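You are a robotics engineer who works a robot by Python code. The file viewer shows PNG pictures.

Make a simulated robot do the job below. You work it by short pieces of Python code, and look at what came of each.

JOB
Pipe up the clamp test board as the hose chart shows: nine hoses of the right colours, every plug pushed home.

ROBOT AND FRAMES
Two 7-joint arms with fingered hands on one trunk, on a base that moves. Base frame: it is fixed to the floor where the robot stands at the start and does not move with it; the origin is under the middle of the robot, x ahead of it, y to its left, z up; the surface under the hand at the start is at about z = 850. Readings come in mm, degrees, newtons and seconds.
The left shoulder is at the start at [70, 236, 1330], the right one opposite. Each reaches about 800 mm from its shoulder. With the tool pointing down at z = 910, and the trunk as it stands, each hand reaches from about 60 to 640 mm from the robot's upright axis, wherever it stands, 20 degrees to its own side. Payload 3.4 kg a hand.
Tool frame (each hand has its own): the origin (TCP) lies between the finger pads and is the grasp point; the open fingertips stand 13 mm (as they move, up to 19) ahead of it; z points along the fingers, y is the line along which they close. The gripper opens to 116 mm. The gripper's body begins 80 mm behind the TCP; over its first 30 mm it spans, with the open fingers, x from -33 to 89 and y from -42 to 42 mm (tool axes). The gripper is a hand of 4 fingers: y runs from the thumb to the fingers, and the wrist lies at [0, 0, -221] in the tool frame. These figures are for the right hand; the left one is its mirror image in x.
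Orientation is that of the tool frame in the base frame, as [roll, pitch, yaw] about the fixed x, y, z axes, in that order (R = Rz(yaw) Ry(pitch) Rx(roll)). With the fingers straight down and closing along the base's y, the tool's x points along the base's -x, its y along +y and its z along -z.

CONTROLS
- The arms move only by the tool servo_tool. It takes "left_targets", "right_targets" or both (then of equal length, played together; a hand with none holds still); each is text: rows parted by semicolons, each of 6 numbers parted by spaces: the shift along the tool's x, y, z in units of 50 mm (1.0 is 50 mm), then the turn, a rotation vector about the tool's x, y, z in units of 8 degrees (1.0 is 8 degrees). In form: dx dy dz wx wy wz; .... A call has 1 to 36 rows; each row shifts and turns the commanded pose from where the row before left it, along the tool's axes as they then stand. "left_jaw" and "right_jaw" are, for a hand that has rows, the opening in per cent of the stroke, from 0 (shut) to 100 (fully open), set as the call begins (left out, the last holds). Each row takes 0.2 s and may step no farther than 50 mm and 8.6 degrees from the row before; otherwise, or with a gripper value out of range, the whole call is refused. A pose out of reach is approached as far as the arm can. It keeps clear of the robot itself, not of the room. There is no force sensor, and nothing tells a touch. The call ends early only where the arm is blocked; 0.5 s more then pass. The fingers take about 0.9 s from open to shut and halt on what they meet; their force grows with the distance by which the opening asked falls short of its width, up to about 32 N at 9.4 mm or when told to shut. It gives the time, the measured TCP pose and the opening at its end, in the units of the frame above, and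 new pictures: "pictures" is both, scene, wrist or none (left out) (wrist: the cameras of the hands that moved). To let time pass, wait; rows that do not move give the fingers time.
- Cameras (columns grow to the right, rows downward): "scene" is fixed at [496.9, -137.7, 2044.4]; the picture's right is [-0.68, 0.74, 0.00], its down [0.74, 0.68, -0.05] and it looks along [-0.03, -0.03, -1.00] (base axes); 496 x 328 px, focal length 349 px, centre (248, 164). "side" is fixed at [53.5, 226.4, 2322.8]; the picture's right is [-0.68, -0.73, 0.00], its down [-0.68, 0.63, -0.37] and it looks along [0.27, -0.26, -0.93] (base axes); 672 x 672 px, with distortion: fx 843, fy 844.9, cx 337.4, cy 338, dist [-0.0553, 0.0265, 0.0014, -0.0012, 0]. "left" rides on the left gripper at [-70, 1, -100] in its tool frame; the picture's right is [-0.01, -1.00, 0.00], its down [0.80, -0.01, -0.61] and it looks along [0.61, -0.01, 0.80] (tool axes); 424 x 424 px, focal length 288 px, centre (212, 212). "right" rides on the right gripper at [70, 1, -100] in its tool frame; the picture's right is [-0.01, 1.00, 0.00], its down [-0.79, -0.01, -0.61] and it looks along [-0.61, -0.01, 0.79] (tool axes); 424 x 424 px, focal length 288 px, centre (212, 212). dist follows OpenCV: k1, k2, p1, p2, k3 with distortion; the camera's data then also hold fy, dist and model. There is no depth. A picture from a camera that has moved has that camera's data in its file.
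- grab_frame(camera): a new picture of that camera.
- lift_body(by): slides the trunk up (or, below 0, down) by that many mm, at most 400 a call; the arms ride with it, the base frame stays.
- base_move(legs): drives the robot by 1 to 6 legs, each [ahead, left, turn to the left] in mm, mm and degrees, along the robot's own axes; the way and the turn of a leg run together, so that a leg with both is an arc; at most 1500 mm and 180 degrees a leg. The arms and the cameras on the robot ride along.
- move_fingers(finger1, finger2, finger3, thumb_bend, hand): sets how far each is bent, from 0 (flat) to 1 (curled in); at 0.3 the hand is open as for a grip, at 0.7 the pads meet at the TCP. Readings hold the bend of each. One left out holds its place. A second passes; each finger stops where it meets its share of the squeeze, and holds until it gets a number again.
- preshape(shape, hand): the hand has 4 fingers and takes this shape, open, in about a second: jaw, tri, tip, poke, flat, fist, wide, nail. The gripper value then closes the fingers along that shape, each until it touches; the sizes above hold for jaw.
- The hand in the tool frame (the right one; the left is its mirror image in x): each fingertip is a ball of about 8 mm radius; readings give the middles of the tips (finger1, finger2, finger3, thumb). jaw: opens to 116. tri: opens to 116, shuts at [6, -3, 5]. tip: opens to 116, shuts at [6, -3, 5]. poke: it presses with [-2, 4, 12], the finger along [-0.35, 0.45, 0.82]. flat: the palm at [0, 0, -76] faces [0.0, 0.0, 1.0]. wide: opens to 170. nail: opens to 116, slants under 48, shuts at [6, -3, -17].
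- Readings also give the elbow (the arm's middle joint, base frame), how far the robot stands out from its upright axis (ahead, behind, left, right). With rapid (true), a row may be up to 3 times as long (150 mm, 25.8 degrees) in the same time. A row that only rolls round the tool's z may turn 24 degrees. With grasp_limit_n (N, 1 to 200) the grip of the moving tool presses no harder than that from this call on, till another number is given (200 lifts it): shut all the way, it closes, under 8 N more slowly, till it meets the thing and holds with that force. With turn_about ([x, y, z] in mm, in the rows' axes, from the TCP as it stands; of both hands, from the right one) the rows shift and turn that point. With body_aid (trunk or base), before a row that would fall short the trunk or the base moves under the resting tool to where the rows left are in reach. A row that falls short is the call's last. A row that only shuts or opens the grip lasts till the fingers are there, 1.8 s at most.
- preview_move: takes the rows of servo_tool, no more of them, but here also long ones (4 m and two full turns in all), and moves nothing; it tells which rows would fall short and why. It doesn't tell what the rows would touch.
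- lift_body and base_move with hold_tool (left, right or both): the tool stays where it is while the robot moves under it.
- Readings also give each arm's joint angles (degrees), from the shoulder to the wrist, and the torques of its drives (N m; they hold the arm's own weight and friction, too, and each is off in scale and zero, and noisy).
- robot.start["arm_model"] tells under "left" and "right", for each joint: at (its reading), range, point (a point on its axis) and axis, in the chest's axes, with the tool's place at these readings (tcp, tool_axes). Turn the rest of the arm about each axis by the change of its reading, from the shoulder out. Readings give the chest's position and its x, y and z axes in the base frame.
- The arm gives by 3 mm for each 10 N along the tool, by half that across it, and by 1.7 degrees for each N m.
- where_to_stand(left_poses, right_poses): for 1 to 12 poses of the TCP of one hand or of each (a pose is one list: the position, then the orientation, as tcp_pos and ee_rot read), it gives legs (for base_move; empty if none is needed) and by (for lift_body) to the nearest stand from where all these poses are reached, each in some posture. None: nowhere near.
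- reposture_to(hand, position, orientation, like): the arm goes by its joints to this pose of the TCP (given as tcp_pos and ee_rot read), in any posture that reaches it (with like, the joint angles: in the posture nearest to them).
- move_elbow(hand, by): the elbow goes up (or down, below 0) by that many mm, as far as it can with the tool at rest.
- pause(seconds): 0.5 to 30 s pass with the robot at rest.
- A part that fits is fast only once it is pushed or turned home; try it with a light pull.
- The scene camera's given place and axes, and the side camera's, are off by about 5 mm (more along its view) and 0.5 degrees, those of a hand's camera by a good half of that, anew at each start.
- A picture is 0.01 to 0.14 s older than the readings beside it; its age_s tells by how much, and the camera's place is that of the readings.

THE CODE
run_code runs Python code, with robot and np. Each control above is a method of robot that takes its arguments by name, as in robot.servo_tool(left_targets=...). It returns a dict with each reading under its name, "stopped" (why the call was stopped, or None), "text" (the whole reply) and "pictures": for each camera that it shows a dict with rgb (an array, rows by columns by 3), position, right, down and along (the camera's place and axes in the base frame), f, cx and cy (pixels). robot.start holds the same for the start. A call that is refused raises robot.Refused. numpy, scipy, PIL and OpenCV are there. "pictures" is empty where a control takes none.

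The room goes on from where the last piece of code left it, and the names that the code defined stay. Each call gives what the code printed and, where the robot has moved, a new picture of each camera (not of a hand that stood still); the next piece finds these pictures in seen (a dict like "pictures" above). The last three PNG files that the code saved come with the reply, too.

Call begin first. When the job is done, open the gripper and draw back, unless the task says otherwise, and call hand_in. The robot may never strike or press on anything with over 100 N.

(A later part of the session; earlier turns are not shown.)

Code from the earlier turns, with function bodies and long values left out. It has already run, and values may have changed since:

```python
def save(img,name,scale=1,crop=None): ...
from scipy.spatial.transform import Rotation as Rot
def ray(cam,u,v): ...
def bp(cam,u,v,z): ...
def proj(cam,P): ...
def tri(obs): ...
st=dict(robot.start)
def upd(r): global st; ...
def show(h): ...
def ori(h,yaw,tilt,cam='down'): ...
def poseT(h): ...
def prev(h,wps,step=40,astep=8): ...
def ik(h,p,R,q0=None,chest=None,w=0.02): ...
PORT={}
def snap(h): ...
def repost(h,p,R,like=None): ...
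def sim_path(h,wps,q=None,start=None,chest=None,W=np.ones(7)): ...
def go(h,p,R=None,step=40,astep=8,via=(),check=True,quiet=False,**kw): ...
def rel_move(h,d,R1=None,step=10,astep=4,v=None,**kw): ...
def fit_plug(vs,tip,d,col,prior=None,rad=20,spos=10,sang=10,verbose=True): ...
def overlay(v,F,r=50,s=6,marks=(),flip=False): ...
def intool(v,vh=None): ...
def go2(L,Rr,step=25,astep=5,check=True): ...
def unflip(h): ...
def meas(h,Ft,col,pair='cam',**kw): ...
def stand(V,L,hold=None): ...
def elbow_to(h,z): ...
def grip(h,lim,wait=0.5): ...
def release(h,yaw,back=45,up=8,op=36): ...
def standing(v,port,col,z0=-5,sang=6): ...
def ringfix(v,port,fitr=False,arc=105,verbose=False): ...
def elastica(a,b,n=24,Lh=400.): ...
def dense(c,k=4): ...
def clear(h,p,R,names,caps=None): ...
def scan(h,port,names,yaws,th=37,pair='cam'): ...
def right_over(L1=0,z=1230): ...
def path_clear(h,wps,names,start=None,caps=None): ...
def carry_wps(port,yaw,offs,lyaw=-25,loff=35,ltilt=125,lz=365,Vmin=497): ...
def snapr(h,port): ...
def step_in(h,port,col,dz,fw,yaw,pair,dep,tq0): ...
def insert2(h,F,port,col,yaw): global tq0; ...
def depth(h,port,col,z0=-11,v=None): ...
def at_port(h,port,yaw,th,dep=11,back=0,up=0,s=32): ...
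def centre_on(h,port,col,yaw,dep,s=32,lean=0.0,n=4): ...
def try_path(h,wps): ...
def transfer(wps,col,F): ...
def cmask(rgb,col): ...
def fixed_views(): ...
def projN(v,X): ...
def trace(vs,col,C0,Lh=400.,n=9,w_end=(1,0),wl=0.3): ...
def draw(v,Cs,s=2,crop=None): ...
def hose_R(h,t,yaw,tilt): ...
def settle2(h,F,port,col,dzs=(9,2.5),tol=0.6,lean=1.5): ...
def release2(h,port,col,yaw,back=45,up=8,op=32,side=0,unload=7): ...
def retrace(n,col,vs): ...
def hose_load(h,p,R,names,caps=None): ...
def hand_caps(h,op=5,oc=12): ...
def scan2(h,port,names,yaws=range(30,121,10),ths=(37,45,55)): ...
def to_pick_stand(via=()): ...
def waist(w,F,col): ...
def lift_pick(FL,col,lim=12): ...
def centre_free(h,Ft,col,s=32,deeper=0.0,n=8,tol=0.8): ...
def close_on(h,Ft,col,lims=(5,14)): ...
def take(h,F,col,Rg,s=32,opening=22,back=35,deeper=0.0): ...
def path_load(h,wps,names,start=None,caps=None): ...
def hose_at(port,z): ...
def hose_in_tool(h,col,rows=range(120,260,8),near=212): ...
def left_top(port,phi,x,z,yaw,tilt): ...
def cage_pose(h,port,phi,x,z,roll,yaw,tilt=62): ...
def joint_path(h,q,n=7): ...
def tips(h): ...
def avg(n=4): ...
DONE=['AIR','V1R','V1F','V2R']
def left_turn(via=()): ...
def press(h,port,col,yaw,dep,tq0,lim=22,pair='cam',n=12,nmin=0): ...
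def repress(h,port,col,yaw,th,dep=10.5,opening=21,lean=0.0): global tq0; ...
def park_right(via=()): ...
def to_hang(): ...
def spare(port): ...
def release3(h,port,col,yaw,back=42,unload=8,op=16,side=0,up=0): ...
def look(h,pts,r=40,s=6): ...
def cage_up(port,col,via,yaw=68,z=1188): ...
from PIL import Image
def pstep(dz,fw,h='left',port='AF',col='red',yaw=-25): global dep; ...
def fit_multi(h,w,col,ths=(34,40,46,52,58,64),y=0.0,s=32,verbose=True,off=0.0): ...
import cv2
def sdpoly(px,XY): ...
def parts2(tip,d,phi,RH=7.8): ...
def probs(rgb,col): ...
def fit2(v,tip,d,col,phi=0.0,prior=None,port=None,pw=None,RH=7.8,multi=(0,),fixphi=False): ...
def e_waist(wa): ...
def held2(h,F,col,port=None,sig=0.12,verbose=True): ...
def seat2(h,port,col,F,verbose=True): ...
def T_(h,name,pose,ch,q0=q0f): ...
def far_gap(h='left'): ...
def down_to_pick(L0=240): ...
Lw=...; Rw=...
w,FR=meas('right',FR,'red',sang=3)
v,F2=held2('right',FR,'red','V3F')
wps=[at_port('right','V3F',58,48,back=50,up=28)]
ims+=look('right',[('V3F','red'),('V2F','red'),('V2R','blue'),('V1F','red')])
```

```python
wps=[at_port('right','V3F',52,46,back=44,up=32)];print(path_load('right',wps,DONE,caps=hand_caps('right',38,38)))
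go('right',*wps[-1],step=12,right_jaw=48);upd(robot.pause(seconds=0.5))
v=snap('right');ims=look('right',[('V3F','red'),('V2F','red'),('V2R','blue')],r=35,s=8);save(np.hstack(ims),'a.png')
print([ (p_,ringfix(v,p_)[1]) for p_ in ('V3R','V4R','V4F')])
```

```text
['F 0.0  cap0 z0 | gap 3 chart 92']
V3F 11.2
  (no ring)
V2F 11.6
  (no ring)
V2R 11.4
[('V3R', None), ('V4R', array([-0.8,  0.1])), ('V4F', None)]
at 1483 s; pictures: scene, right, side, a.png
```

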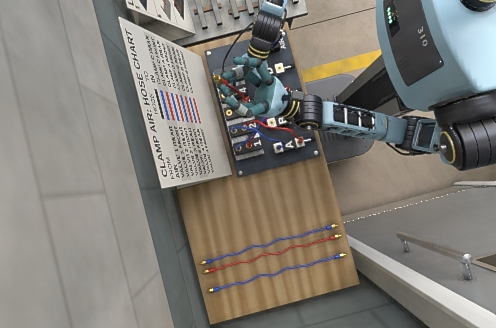

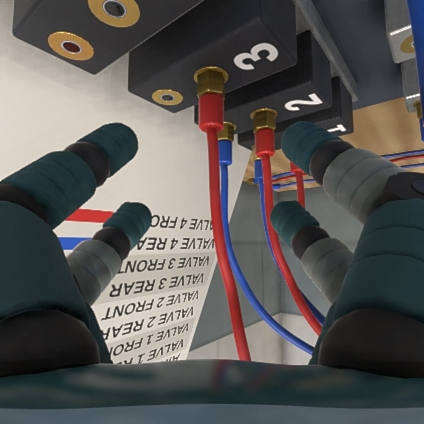

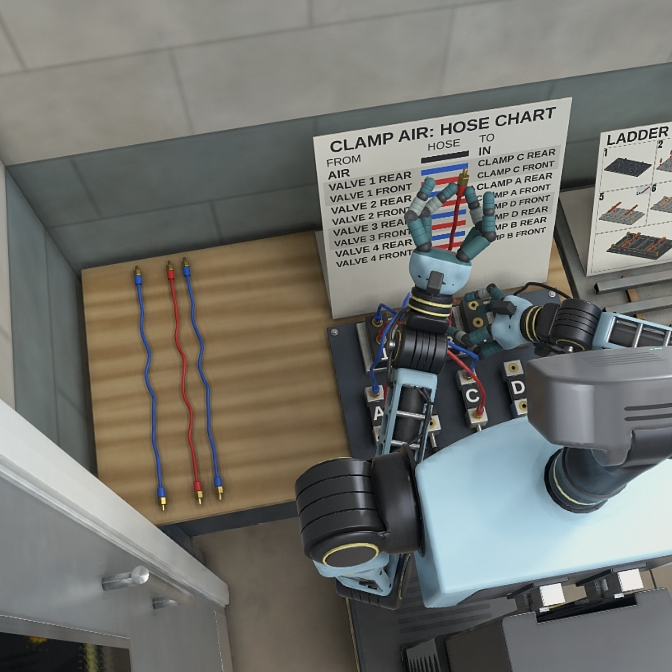

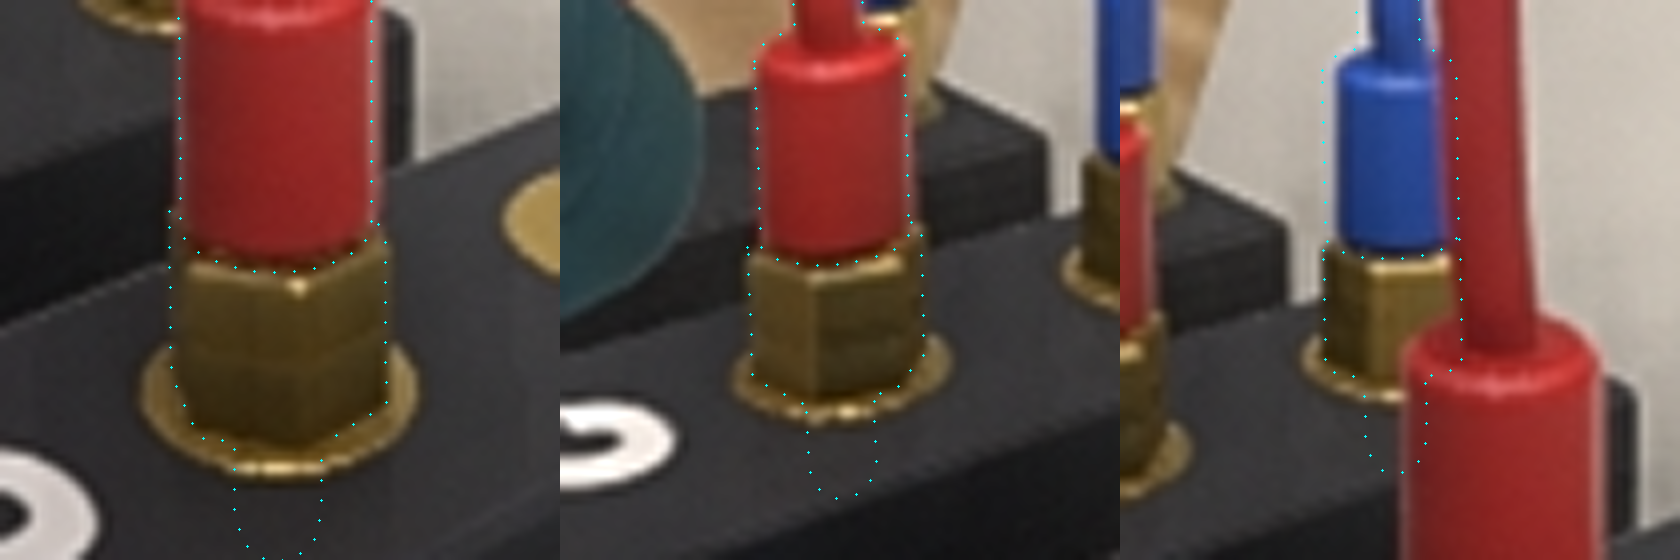

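```python
p,R=poseT('right');via=[(p+[-4,-4,70],ori('right',50,42)),([430,-120,1170],ori('right',58,50))]
Hp=hose_at('V3F',1188);Rc=ori('right',90,68);wps=via+[(Hp-58*Rc[:,2],Rc)];print(Hp)
print(path_load('right',wps,DONE,caps=hand_caps('right',38,38)));print(prev('right',wps))
phi=212
Rw=[(Hp+24*Rc[:,2],Rc),cage_pose('right','V3F',phi,25,238,8,95,66),cage_pose('right','V3F',phi,72,222,38,102,60),cage_pose('right','V3F',phi,82,192,72,108,47)]
print(path_load('right',Rw,DONE,start=wps[-1],caps=hand_caps('right',5,5)))
q=sim_path('right',wps)[-1][0]
for x in Rw:
    q,e,el=ik('right',*x,q0=q,chest=(-110,-110,1414));print(x[0],q.round(),round(e,1),el.round())
q=st['left_joint angles']
for x in [left_top('V3F',phi,75,372,-15,122),left_top('V3F',phi,195,290,0,110)]:
    q,e,el=ik('left',*x,q0=q,chest=(-110,-110,1414));print(x[0],q.round(),round(e,1),el.round())
```

```text
[ 481.6  -53.4 1188. ]
['F 0.0  cap0 z0 | gap 3 chart 96', 'F 0.0  cap0 z0 | gap 24 chart 125', 'F 0.0  cap0 z0 | gap 69 chart 120']
every row is in reach
right fingertips at the last pose, as now bent (base frame): [[313.0, -336.0, 1188.0], [321.0, -324.0, 1224.0], [380.0, -363.0, 1224.0], [373.0, -375.0, 1189.0]]
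['F 0.0  cap0 z0 | gap 68 chart 126', 'F 0.0  cap0 z0 | gap 46 chart 132', 'F 0.0  cap0 z0 | gap 45 chart 153', 'F 0.0  cap0 z0 | gap 56 chart 149']
[ 481.6  -31.1 1179. ] [ 61.   6. -55.  42. -64.  64.   8.] 0.0 [ 203. -355. 1297.]
[ 440.7  -66.7 1171.3] [ 56.  17. -56.  58. -65.  67.   3.] 0.0 [ 186. -404. 1278.]
[ 399.   -92.7 1153.6] [ 54.  22. -56.  68. -70.  72. -25.] 0.0 [ 174. -431. 1272.]
[ 389.7 -100.8 1120.4] [ 57.  20. -62.  66. -79.  77. -58.] 0.0 [ 184. -420. 1283.]
[ 386.7 -106.1 1326.6] [-15. -19. -23. 112. -28.  18.  94.] 0.0 [ -84.   25. 1162.]
[ 287.7 -173.2 1247.1] [-34. -21. -44. 103.  20.  39.  27.] 0.0 [-162.   11. 1196.]
at 1483 s; pictures: scene, side
```

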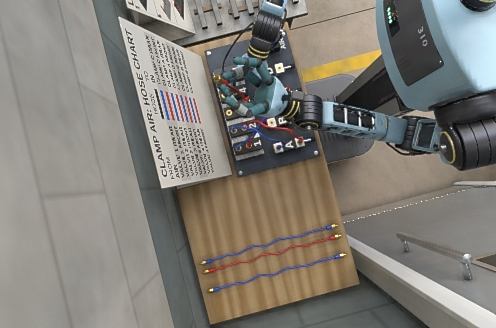

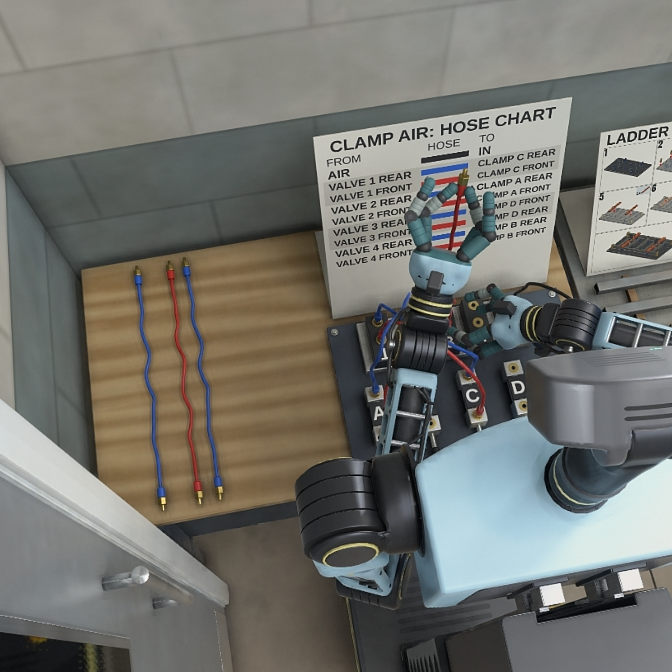

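```python
c=cage_up('V3F','red',via,yaw=90,z=1188);print('left gap',far_gap())
```

```text
F 0.0  cap0 z0 | gap 14 chart 110
F 0.0  cap0 z0 | gap 31 chart 139
F 0.0  cap0 z0 | gap 69 chart 130
  jaw 50 57.1 [0.5, 0.5, 0.5, 0.5] [[18.9, 37.2, 4.8], [-19.1, 36.9, 5.5], [-18.3, -37.3, 5.2], [19.0, -36.8, 4.7]]
[-24.2  36.5  85.4]
[-0.6  2.4 43.4]
[  5.2   1.  -22.7]
right T [ 443.    -7.9 1167.5] x [-0.0, -0.37, -0.93] z [0.0, 0.93, -0.37] w 57.7 q [39.6, 38.2, -57.3, 102.1, -73.1, 46.4, 29.3] elb [ 230.4 -430.8 1247.1]
left gap 23.2
at 1491 s; pictures: scene, right, side
```

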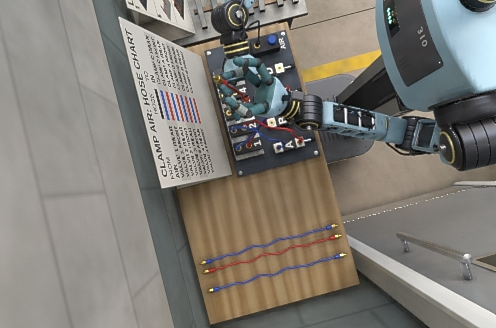

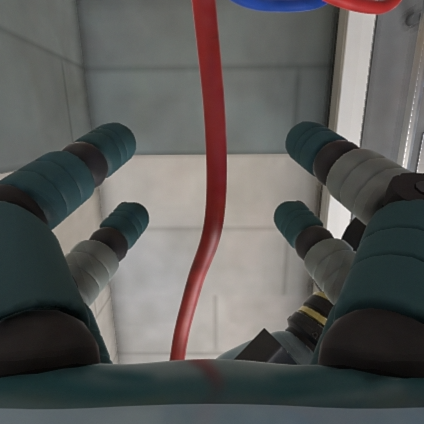

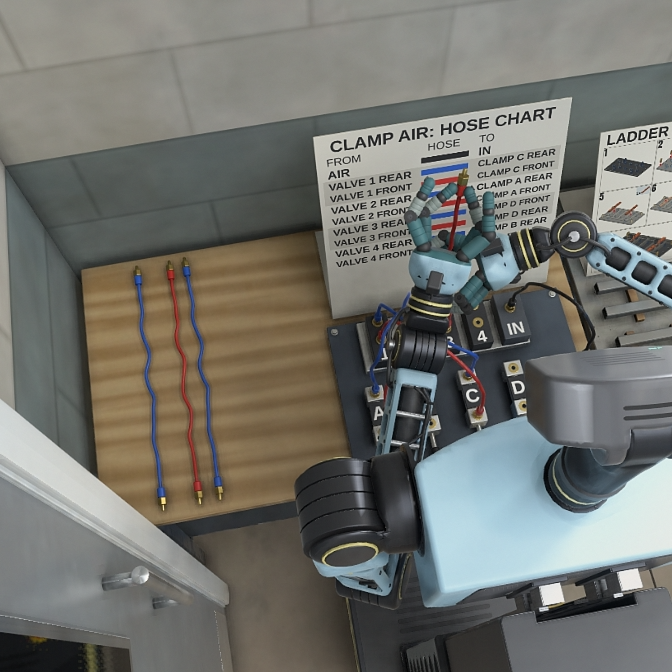

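```python
grip('right',10,0)
p,R=poseT('right');go('right',p+[5,-25,3],None,step=12)
stand(-110,-110,'both');show('left');show('right');print('left gap',far_gap(),'spare',spare('V3F'))
```

```text
grip 10 [0.7, 0.71, 0.72, 0.7] [[19.1, 6.9, 4.9], [-19.4, 7.3, 4.8], [-19.3, -3.9, 5.2], [18.7, -2.9, 3.6]]
stand [-103.8 -108.  1414.1]
left T [ 485.7  -35.8 1350.1] x [0.52, -0.25, -0.82] z [0.74, -0.35, 0.57] w 64.7 q [9.5, 2.8, -16.4, 101.5, -15.2, 16.7, 114.0] elb [  36.5  130.  1150.1]
right T [ 454.5  -31.  1171.3] x [-0.0, -0.37, -0.93] z [0.01, 0.93, -0.37] w 0.1 q [54.4, 14.3, -56.1, 60.9, -67.8, 58.1, 15.8] elb [ 189.1 -390.3 1272.7]
left gap 23.2 spare 10.820339336914799
at 1498 s; pictures: scene, right, left, side
```

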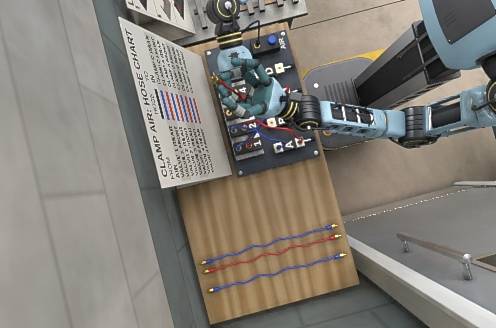

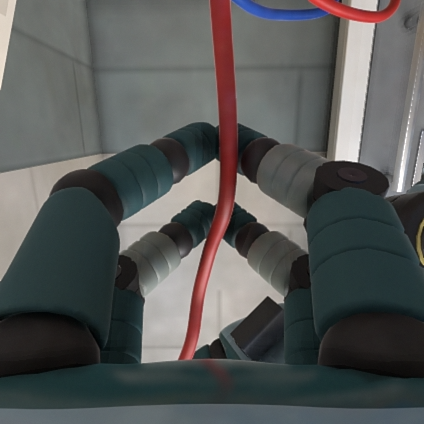

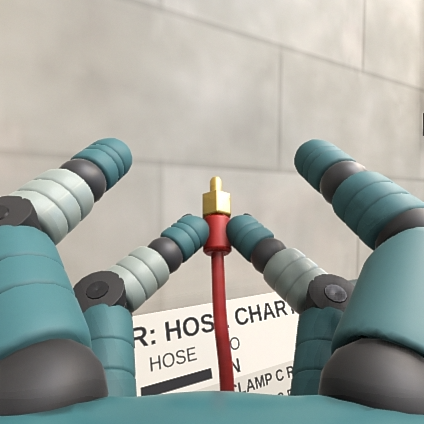

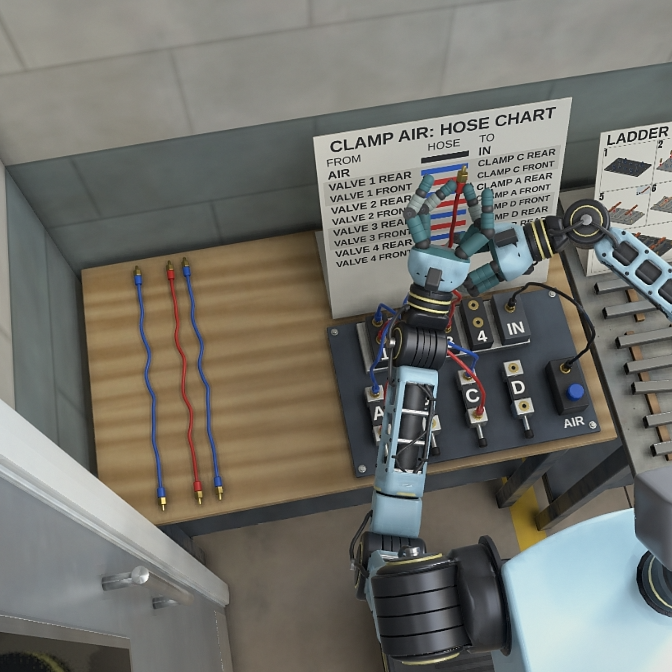

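```python
def body_pts(h,p,R,op=5,oc=12,el=None):
    P_=[];r_=[]
    for a,b,r in hand_caps(h,op,oc):
        for t in np.linspace(0,1,6): P_.append(p+R@(a+(b-a)*t));r_.append(r)
    if el is not None:
        w_=p-221*R[:,2]
        for t in np.linspace(0,1,10): P_.append(w_+(el-w_)*t);r_.append(52)
    return np.array(P_),np.array(r_)
def hands_gap(Lw,Rw,ol=(12,40),orr=(5,5),n=5):
    pl,Rl=poseT('left');pr,Rq=poseT('right');out=[];ql=st['left_joint angles'];qr=st['right_joint angles']
    for (p1,R1),(p2,R2) in zip(Lw,Rw):
        m=999
        for t in np.linspace(0,1,n+1)[1:]:
            it=lambda p0,R0,p,R:(p0+(np.array(p)-p0)*t,R0@Rot.from_rotvec(Rot.from_matrix(R0.T@R).as_rotvec()*t).as_matrix())
            a=it(pl,Rl,p1,R1);b=it(pr,Rq,p2,R2);ql,_,e1=ik('left',*a,q0=ql);qr,_,e2=ik('right',*b,q0=qr)
            A,ra=body_pts('left',*a,*ol,el=e1);B,rb=body_pts('right',*b,*orr,el=e2)
            m=min(m,(np.linalg.norm(A[:,None]-B[None],axis=2)-ra[:,None]-rb[None]).min())
        out.append(round(m));pl,Rl,pr,Rq=np.array(p1),R1,np.array(p2),R2
    return out
phi=212
Lw=[left_top('V3F',phi,75,372,-22,122),left_top('V3F',phi,195,290,-15,110)]
Rw=[cage_pose('right','V3F',phi,25,238,8,95,66),cage_pose('right','V3F',phi,72,222,38,102,60)]
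print(hands_gap(Lw,Rw));print(path_load('left',Lw,DONE,caps=hand_caps('left',12,40)));o=sim_path('left',Lw);print(o[-1][0],o[-1][1])
```

```text
[54, 62]
['F 0.0  cap0 z0 | gap 99 chart 205', 'F 0.0  cap0 z0 | gap 99 chart 287']
[-44.1 -23.  -35.7 113.5 -30.1  26.2  79. ] [-190.2    7.3 1221.9]
at 1498 s; pictures: none, as the robot has not moved
```

```python
elbow_to('left',1185);show('left');o=sim_path('left',Lw);print(o[-1][0],o[-1][1])
assert poseT('left')[0][2]<1356
go2(Lw,Rw,step=14,astep=4);show('left');show('right');print('left gap',far_gap())
```

```text
left T [ 485.6  -36.  1350.2] x [0.52, -0.25, -0.82] z [0.74, -0.35, 0.57] w 64.7 q [19.3, 22.8, -34.9, 101.7, 56.3, 24.5, 58.2] elb [  72.6  214.6 1176. ]
[-23.2  -1.2 -48.6 113.5  45.8  30.5  18.7] [-125.5  101.3 1155.4]
left T [ 286.8 -172.2 1248.8] x [0.33, -0.09, -0.94] z [0.91, -0.24, 0.35] w 64.7 q [-23.1, -0.8, -49.3, 113.6, 46.1, 31.3, 18.5] elb [-124.8  102.9 1155. ]
right T [ 398.   -94.6 1153.2] x [0.68, -0.25, -0.69] z [-0.18, 0.85, -0.5] w 0.1 q [52.2, 23.5, -55.3, 70.2, -70.4, 72.2, -24.3] elb [ 173.5 -437.7 1269.2]
left gap 11.7
at 1507 s; pictures: scene, right, left, side
```

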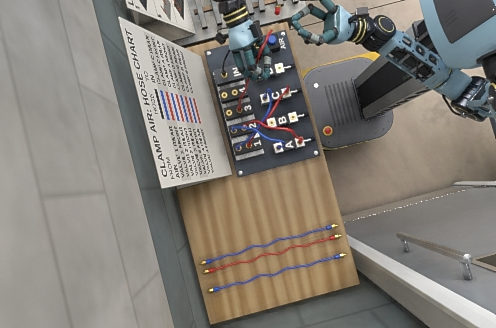

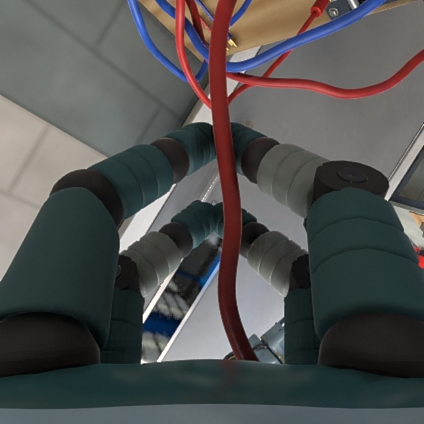

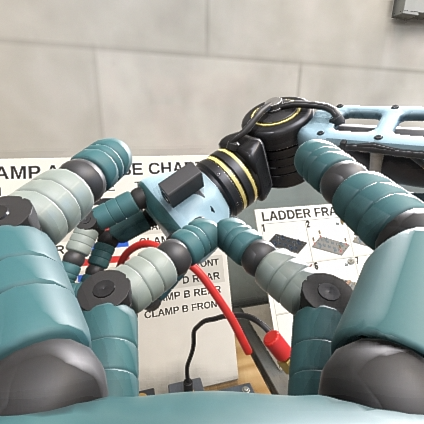

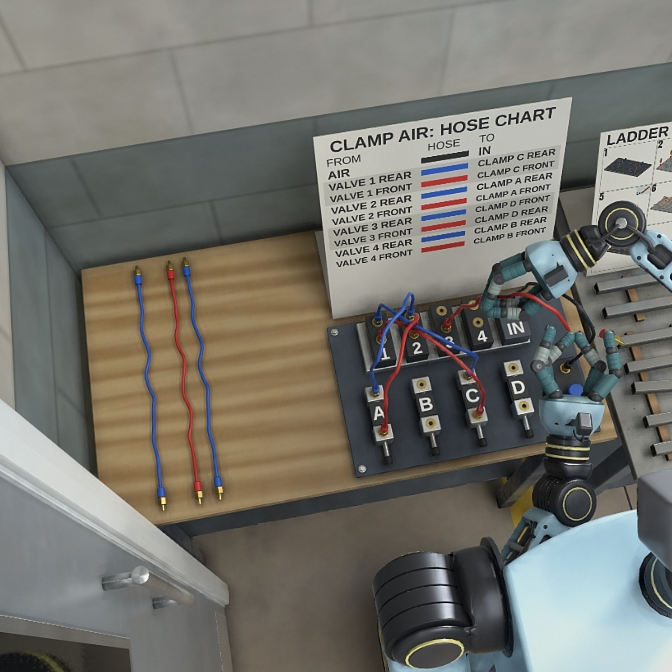

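```python
old_l=seen['left']['rgb'].copy()
upd(robot.pause(seconds=3));v=snap('left');fv=fixed_views()
save(np.hstack([cv2.resize(old_l[224:424,150:350],(800,800),interpolation=cv2.INTER_CUBIC),cv2.resize(v['rgb'][224:424,150:350],(800,800),interpolation=cv2.INTER_CUBIC)]),'a.png')
save(cv2.resize(fv[0]['rgb'][250:450,440:640],(1000,1000),interpolation=cv2.INTER_CUBIC),'b.png')
```

```text
at 1514 s; pictures: scene, side, a.png, b.png
```

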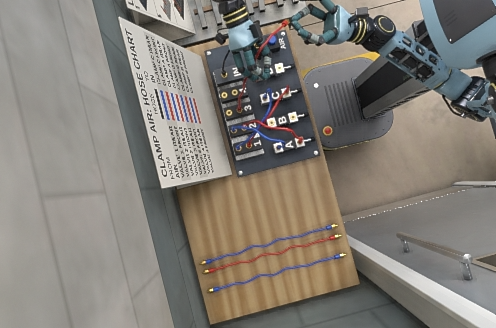

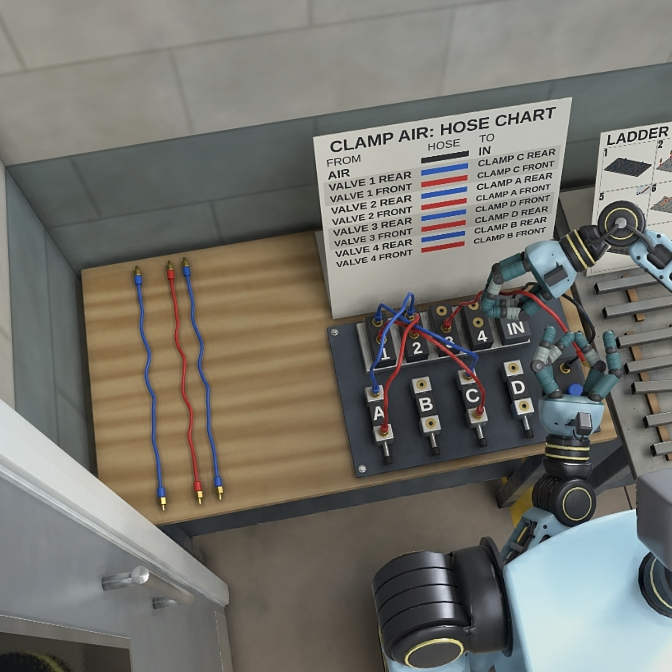

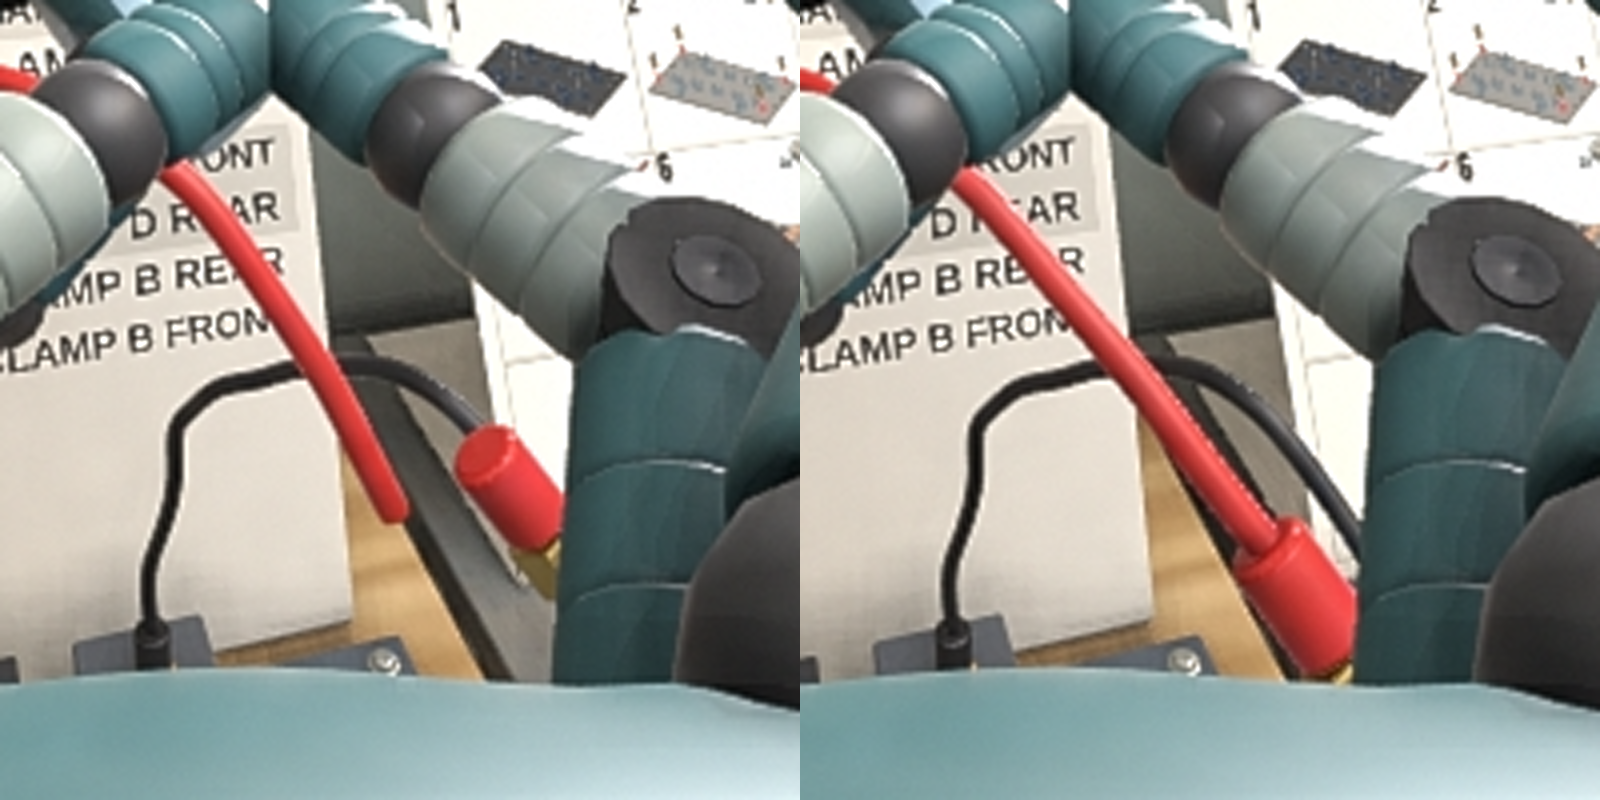

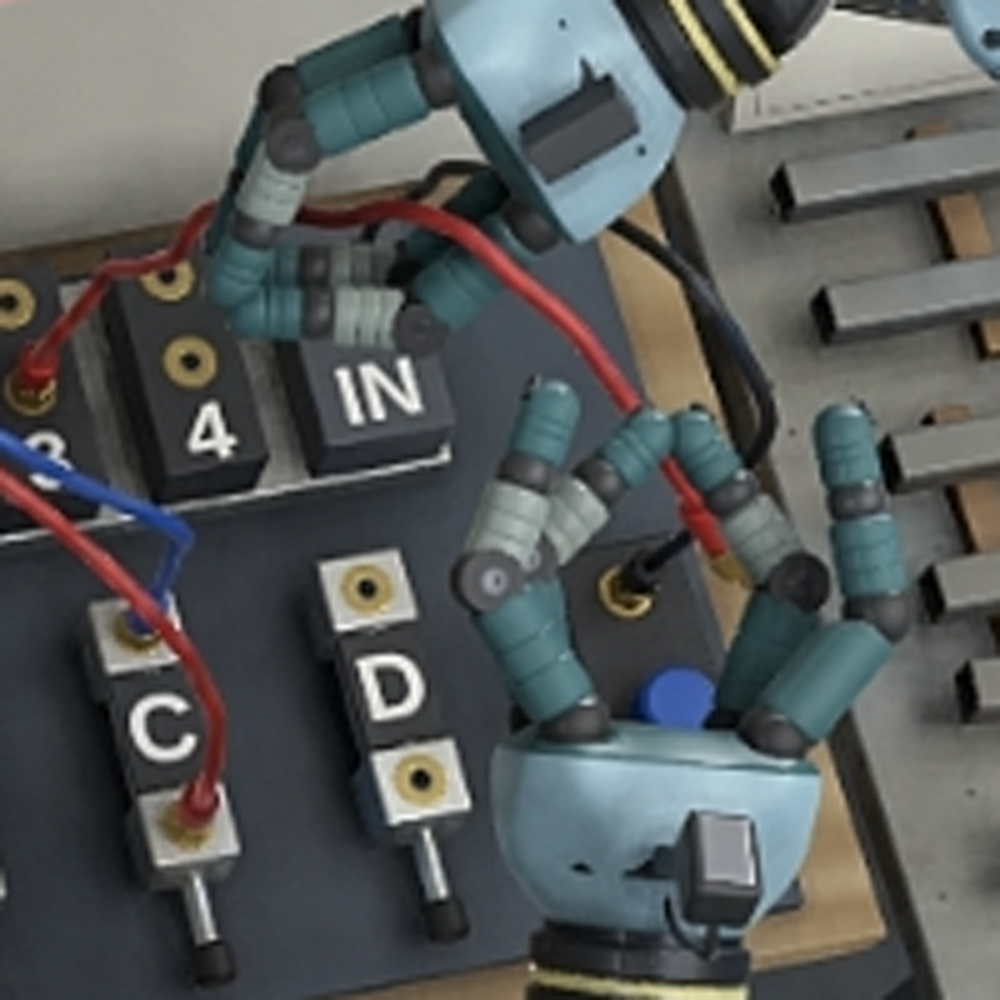

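```python
J,res=tri([(fv[0],440+693/5,250+500/5),(v,150+(1268-800)/4,224+540/4)]);print(J,res)
wps=[([255,-100,1285],ori('left',-25,108,'up')),([330,60,1260],ori('left',-15,90,'up'))]
print(path_load('left',wps,DONE),prev('left',wps));o=sim_path('left',wps);print(o[-1][0],o[-1][1])
go('left',*wps[-1],via=wps[:-1],step=25,left_jaw=36,grasp_limit_n=200)
go('right',*cage_pose('right','V3F',206,78,192,72,104,47),step=10,astep=4);upd(robot.pause(seconds=2));show('right');print(st['right_fingertips'])
```

```text
[ 303.7 -211.9 1144.9] [0.8, 0.8]
['F 0.0  cap0 z0 | gap 99 chart 357', 'F 0.0  cap0 z0 | gap 99 chart 320'] left hand would fall short: row 6, 7, 8 (row 6: joint 4 at its end (1 is at the shoulder); short by 36.0 mm and 4.0 degrees; the last pose is in reach with the trunk moved by -350.0 mm; with body_aid the robot looks for a place from which the rows are in reach)
left fingertips at the last pose, as now bent (base frame): [[343.0, -108.0, 1279.0], [313.0, -129.0, 1241.0], [305.0, -138.0, 1241.0], [283.0, -161.0, 1279.0]]
[-37.6 -17.3   0.5 144.   47.2 -34.7  33.7] [-173.5   47.2 1190.4]
Traceback (most recent call last):
  File "code248", line 4, in <module>
    go('left',*wps[-1],via=wps[:-1],step=25,left_jaw=36,grasp_limit_n=200)
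    ~~^^^^^^^^^^^^^^^^^^^^^^^^^^^^^^^^^^^^^^^^^^^^^^^^^^^^^^^^^^^^^^^^^^^^
  File "code20", line 11, in go
    if 'would fall short' in t: raise RuntimeError(t.split('\n')[0])
                                ^^^^^^^^^^^^^^^^^^^^^^^^^^^^^^^^^^^^
RuntimeError: left hand would fall short: row 8, 9, 10, 11, 12 (row 8: joint 4 at its end (1 is at the shoulder); short by 22.0 mm and 3.0 degrees; the last pose is in reach with the trunk moved by -350.0 mm; with body_aid the robot looks for a place from which the rows are in reach)
at 1516 s; pictures: scene, side
```

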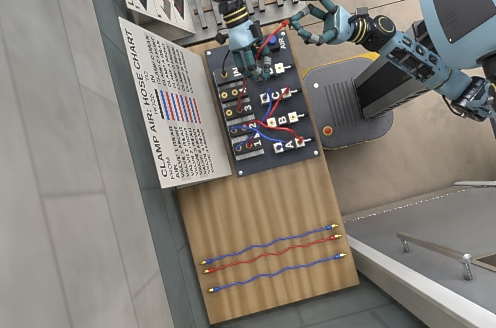

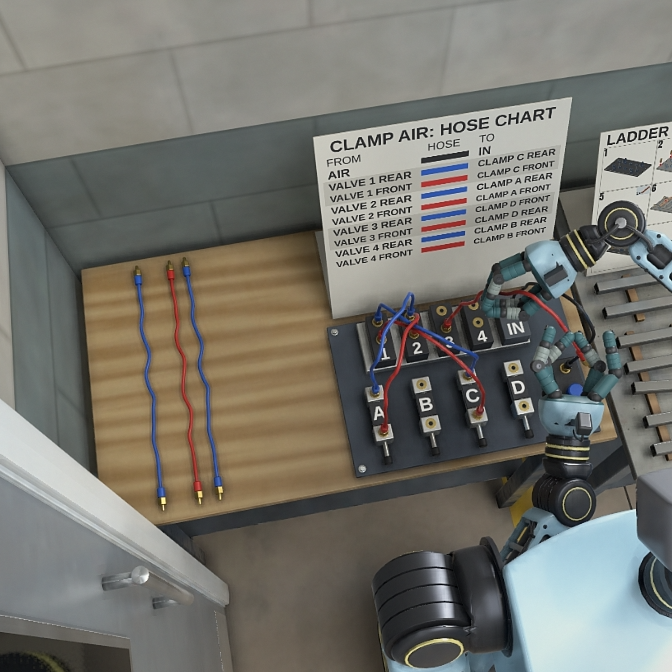

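```python
wps=[([300,-50,1255],ori('left',-20,108,'up')),([390,90,1225],ori('left',-12,95,'up')),([470,185,1175],ori('left',0,72,'up'))]
pr,Rr=poseT('right');print(hands_gap(wps,[(pr,Rr)]*3,ol=(30,30)),path_load('left',wps,DONE),prev('left',wps).split('\n')[0]);o=sim_path('left',wps);print(o[-1][0],o[-1][1])
go('left',*wps[-1],via=wps[:-1],step=25,left_jaw=36,grasp_limit_n=200)
go('right',*cage_pose('right','V3F',206,78,192,72,104,47),step=10,astep=4);upd(robot.pause(seconds=2));show('right');print(st['right_fingertips'])
```

```text
[71, 81, 137] ['F 0.0  cap0 z0 | gap 99 chart 342', 'F 0.0  cap0 z0 | gap 99 chart 251', 'F 0.0  cap0 z0 | gap 99 chart 166'] every row is in reach
[  2.5 -18.4  22.2 118.1  18.4 -49.5  53.3] [   1.2   50.2 1153.5]
right T [ 389.6  -92.8 1120.4] x [0.97, 0.03, -0.22] z [-0.18, 0.71, -0.69] w 0.1 q [55.0, 22.6, -60.8, 73.4, -81.8, 72.7, -51.1] elb [ 180.9 -428.5 1274.1]
[[19.1, 6.9, 4.9], [-19.4, 7.3, 4.8], [-19.3, -3.9, 5.2], [18.9, -3.8, 4.0]]
at 1529 s; pictures: scene, right, left, side
```

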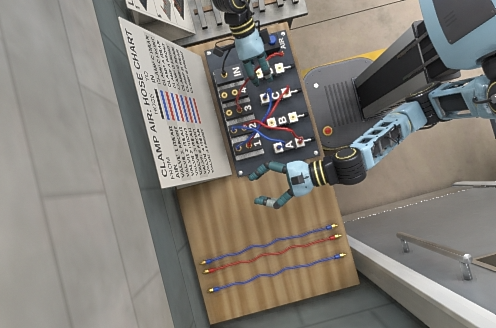

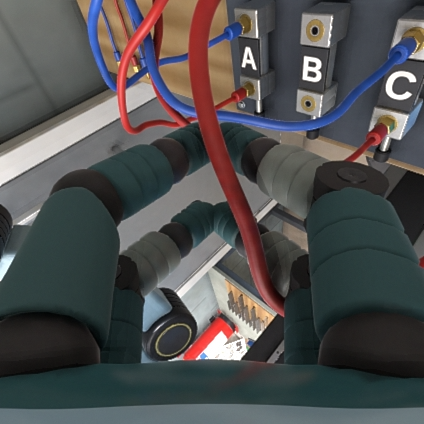

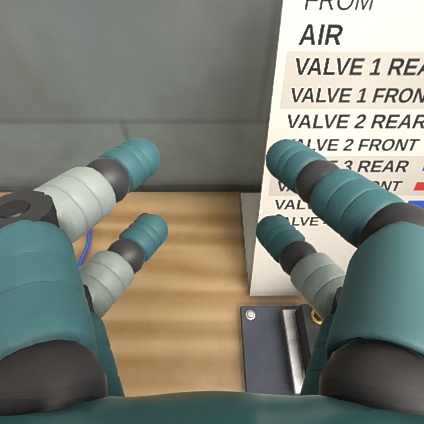

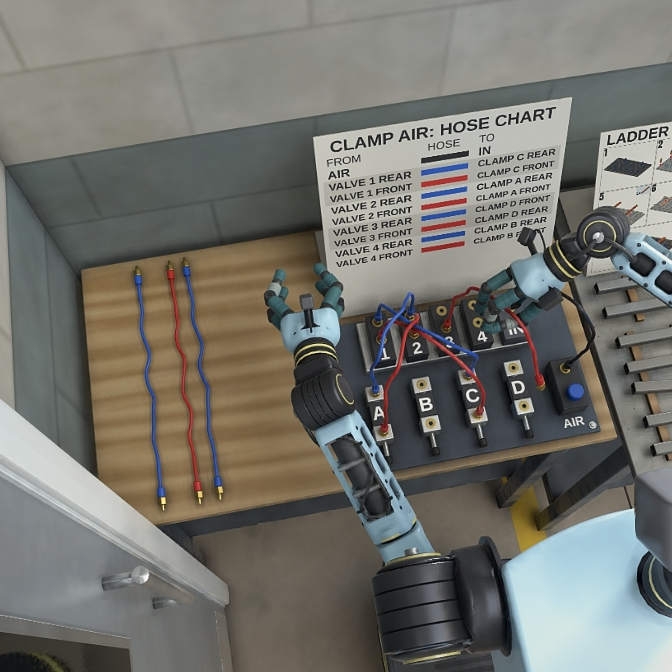

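```python
q,e,el=ik('left',[470,185,1175],ori('left',0,60),q0=[-5,15,0,115,0,-40,-80]);print(q,e,el)
repost('left',[470,185,1175],ori('left',0,60),q)
fv=fixed_views();print(bp(fv[0],541,381,1030),bp(fv[0],541,381,1000))
for ch in ((-110,-110,1414),(-150,-130,1414),(-150,-190,1414)):
    print(ch)
    qr=st['right_joint angles'];ql=st['left_joint angles']
    T_('right','hold',poseT('right'),ch,qr);T_('right','arch',cage_pose('right','V3F',228,70,175,75,112,45),ch,qr)
    T_('left','view',([235,-200,1050],ori('left',15,45)),ch,[0,10,-40,110,30,-40,-100]);T_('left','take',([315,-185,1020],ori('left',25,25)),ch,[0,10,-40,110,30,-40,-100]);T_('left','DR',at_port('left','DR',20,48),ch,[0,10,-40,110,30,-40,-100])
```

```text
[  2.2  19.4   2.  118.6  13.  -60.3 -80.7] 0.005644818982561053 [   3.3  219.1 1158.5]
left T [ 469.2  184.5 1174.6] x [0.5, 0.0, 0.87] z [0.87, 0.0, -0.5] w 41.3 q [1.6, 22.5, 0.8, 119.6, 13.4, -60.1, -77.2] elb [   0.   232.2 1162.2]
[ 299.9 -177.5 1030. ] [ 308.7 -186.7 1000. ]
(-110, -110, 1414)
hold                   [ 56.  21. -61.  70. -81.  73. -53.] 0.0 [ 179. -424. 1278.]
arch                   [ 61.  13. -61.  50. -80.  82. -72.] 0.0 [ 197. -386. 1293.]
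view                   [ -4. -15. -64.  93. -54. -92. -19.] 0.0 [ -48.   30. 1156.]
take                   [ 14. -21. -47.  79. -28. -96. -19.] 0.0 [  37.    7. 1178.]
DR                     [ 24. -20. -60.  45. -38. -71.   5.] 0.1 [  73.    9. 1193.]
(-150, -130, 1414)
hold                   [ 62.  10. -61.  50. -81.  76. -60.] 0.0 [ 161. -392. 1297.]
arch                   [ 71.  -6. -59.  12. -81.  84. -88.] 5.9 [ 174. -315. 1342.]
view                   [ -2. -14. -58.  94. -52. -89. -23.] 0.0 [ -75.   15. 1155.]
take                   [ 18. -21. -41.  75. -26. -93. -23.] 0.0 [  17.  -10. 1184.]
DR                     [ 30. -19. -59.  38. -34. -66.   4.] 0.1 [  57.   -9. 1206.]
(-150, -190, 1414)
hold                   [ 64.  -1. -62.  39. -82.  73. -61.] 0.0 [ 166. -399. 1309.]
arch                   [ 71. -12. -59.  11. -82.  79. -84.] 15.5 [ 167. -348. 1343.]
view                   [-10.  -8. -52. 107. -53. -84. -31.] 0.0 [-110.  -13. 1147.]
take                   [ 12. -15. -36.  88. -27. -94. -31.] 0.0 [  -6.  -41. 1164.]
DR                     [ 19.  -9. -47.  59. -41. -65.  -7.] 0.0 [  24.  -19. 1168.]
at 1534 s; pictures: scene, left, side
```

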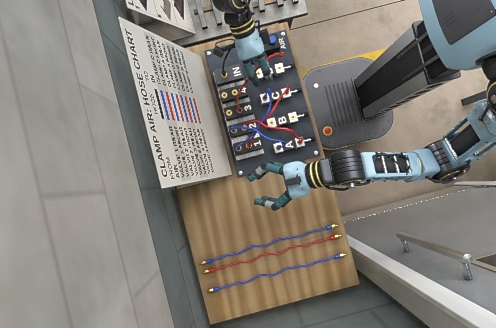

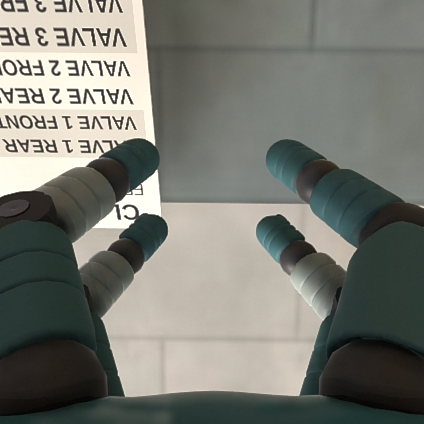

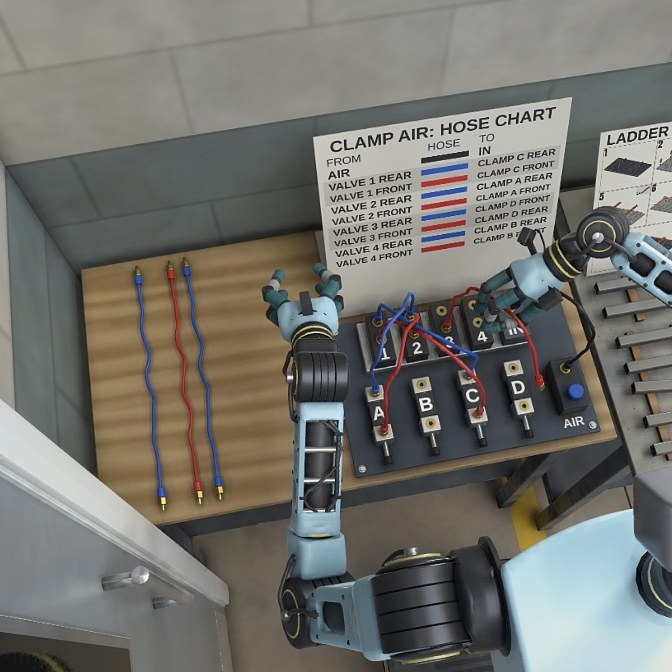

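```python
wps=[([400,60,1185],ori('left',-22,72)),([300,-70,1160],ori('left',-25,72)),([232,-160,1095],ori('left',-10,62)),([232,-185,1055],ori('left',5,48))]
pr,Rr=poseT('right');print(hands_gap(wps,[(pr,Rr)]*4,ol=(30,30)),path_load('left',wps,DONE,caps=hand_caps('left',30,30)),prev('left',wps).split('\n')[0]);o=sim_path('left',wps);print([ (x[0].round(),x[1].round()) for x in o[::6]],o[-1])
```

```text
[105, 46, 58, 107] ['F 0.0  cap0 z0 | gap 71 chart 169', 'F 0.0  cap0 z0 | gap 61 chart 229', 'F 0.0  cap0 z0 | gap 71 chart 310', 'F 0.0  cap0 z0 | gap 98 chart 336'] every row is in reach
[(array([ -0.,  22.,   0., 121.,  14., -58., -78.]), array([  -7.,  232., 1161.])), (array([-12.,  25.,  -4., 130.,  20., -44., -84.]), array([ -57.,  242., 1165.])), (array([-20.,  19., -13., 137.,  11., -39., -87.]), array([ -99.,  213., 1161.])), (array([-31.,   9., -25., 139.,  -7., -35., -89.]), array([-151.,  159., 1167.])), (array([-51., -17., -38., 129., -41., -23., -87.]), array([-222.,   33., 1237.])), (array([-53., -23., -46., 111., -85., -36., -46.]), array([-218.,    5., 1251.]))] (array([-42.1, -23. , -48.2, 103.8, -81.7, -52.5, -40.5]), array([-185.4,    3.7, 1221.2]), np.float64(29.453652544328502))
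at 1536 s; pictures: scene, side
```

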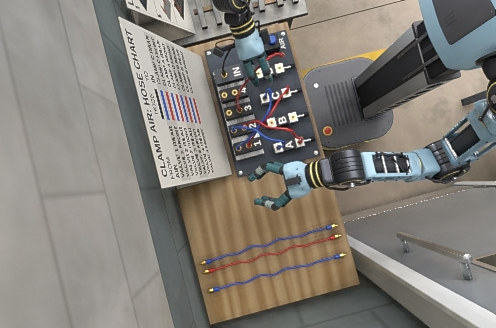

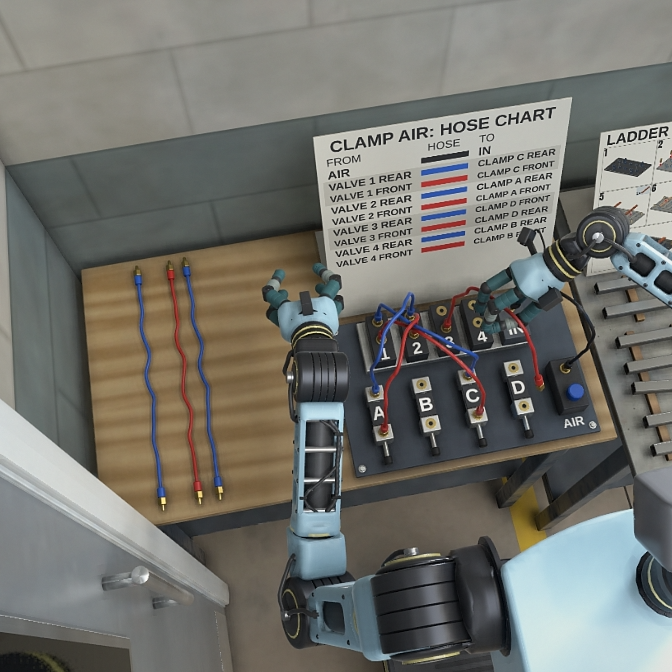

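```python
go('left',*wps[0],step=25);elbow_to('left',1200);show('left')
go('left',*wps[1],step=25);elbow_to('left',1215);show('left')
go('left',*wps[3],via=[wps[2]],step=20);show('left')
v1=snap('left');fv=fixed_views();Image.fromarray(v1['rgb']).resize((848,848),Image.BICUBIC).save('a.png')
```

```text
left T [ 399.4   64.3 1184.7] x [0.28, -0.12, 0.95] z [0.88, -0.36, -0.31] w 41.3 q [-13.3, 39.2, -10.9, 132.3, 14.9, -34.6, -69.2] elb [ -55.6  296.3 1200.1]
left T [ 299.   -74.3 1159. ] x [0.28, -0.13, 0.95] z [0.86, -0.4, -0.31] w 41.3 q [9.9, 45.9, -64.3, 138.5, -34.0, -55.8, -23.6] elb [  17.2  304.9 1211.5]
left T [ 233.6 -186.3 1056.9] x [0.66, 0.05, 0.75] z [0.74, 0.07, -0.67] w 41.3 q [-0.8, -3.5, -70.8, 104.0, -48.4, -91.3, -22.3] elb [ -28.4   85.9 1141.4]
at 1548 s; pictures: scene, left, side, a.png
```

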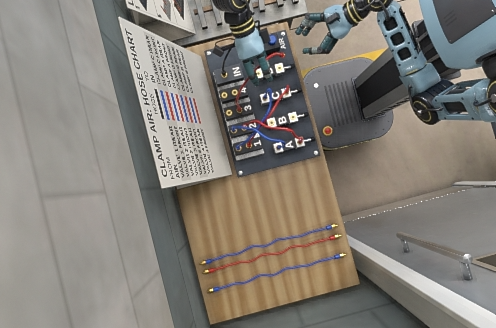

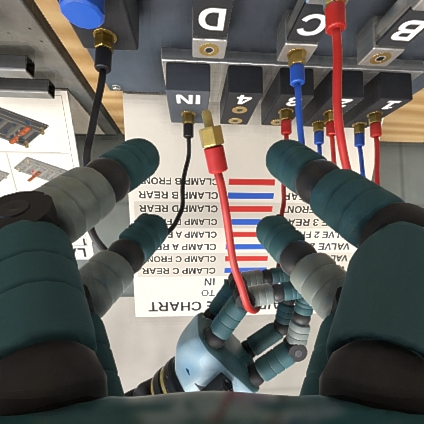

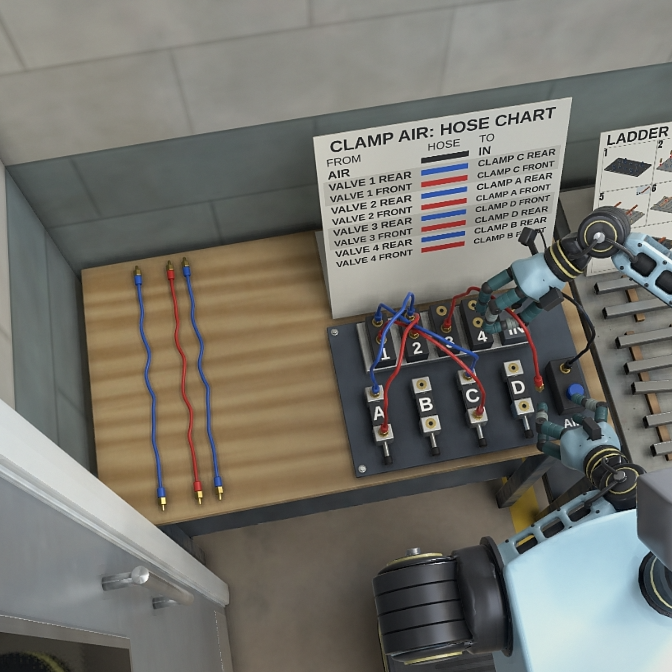

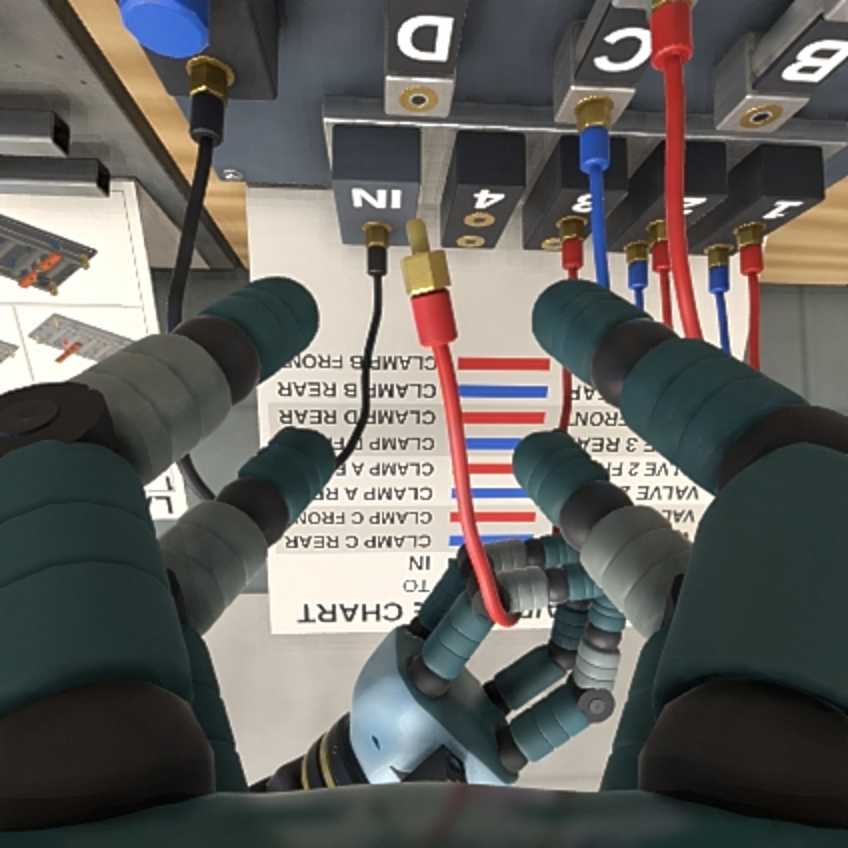

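```python
J,res=tri([(fv[0],539,378),(v1,219,171.5)]);print(J,res)
o,dr=ray(v1,207.5,110);a=o-J;t=np.roots([1,2*a@dr,a@a-41.4**2]);print(t);Tp=o+dr*t.real.min();d=(Tp-J)/np.linalg.norm(Tp-J);print(d)
F=fit_plug([v1,fv[0]],Tp,d,'red',rad=8,spos=4,sang=8);print(F['tip'],F['d'],F['sc'])
G2=fit2(v1,F['tip'],F['d'],'red',phi=F['phi']);print(G2)
save(np.hstack([overlay(v1,F,50,6),overlay(v1,G2,50,6),overlay(fv[0],F,25,12)]),'a.png')
```

```text
[ 306.5 -176.3 1026.1] [0.5, 0.5]
[203.3 184. ]
[-0.6 -0.2 -0.8]
[ 293.8 -185.   987.4] [-0.4 -0.2 -0.9] [1.08, 0.88]
{'tip': array([ 295.1, -184.6,  987.8]), 'd': array([-0.2, -0.2, -0.9]), 'phi': np.float64(1.0212009851418289), 'sc': [38.8]}
at 1548 s; pictures: a.png
```

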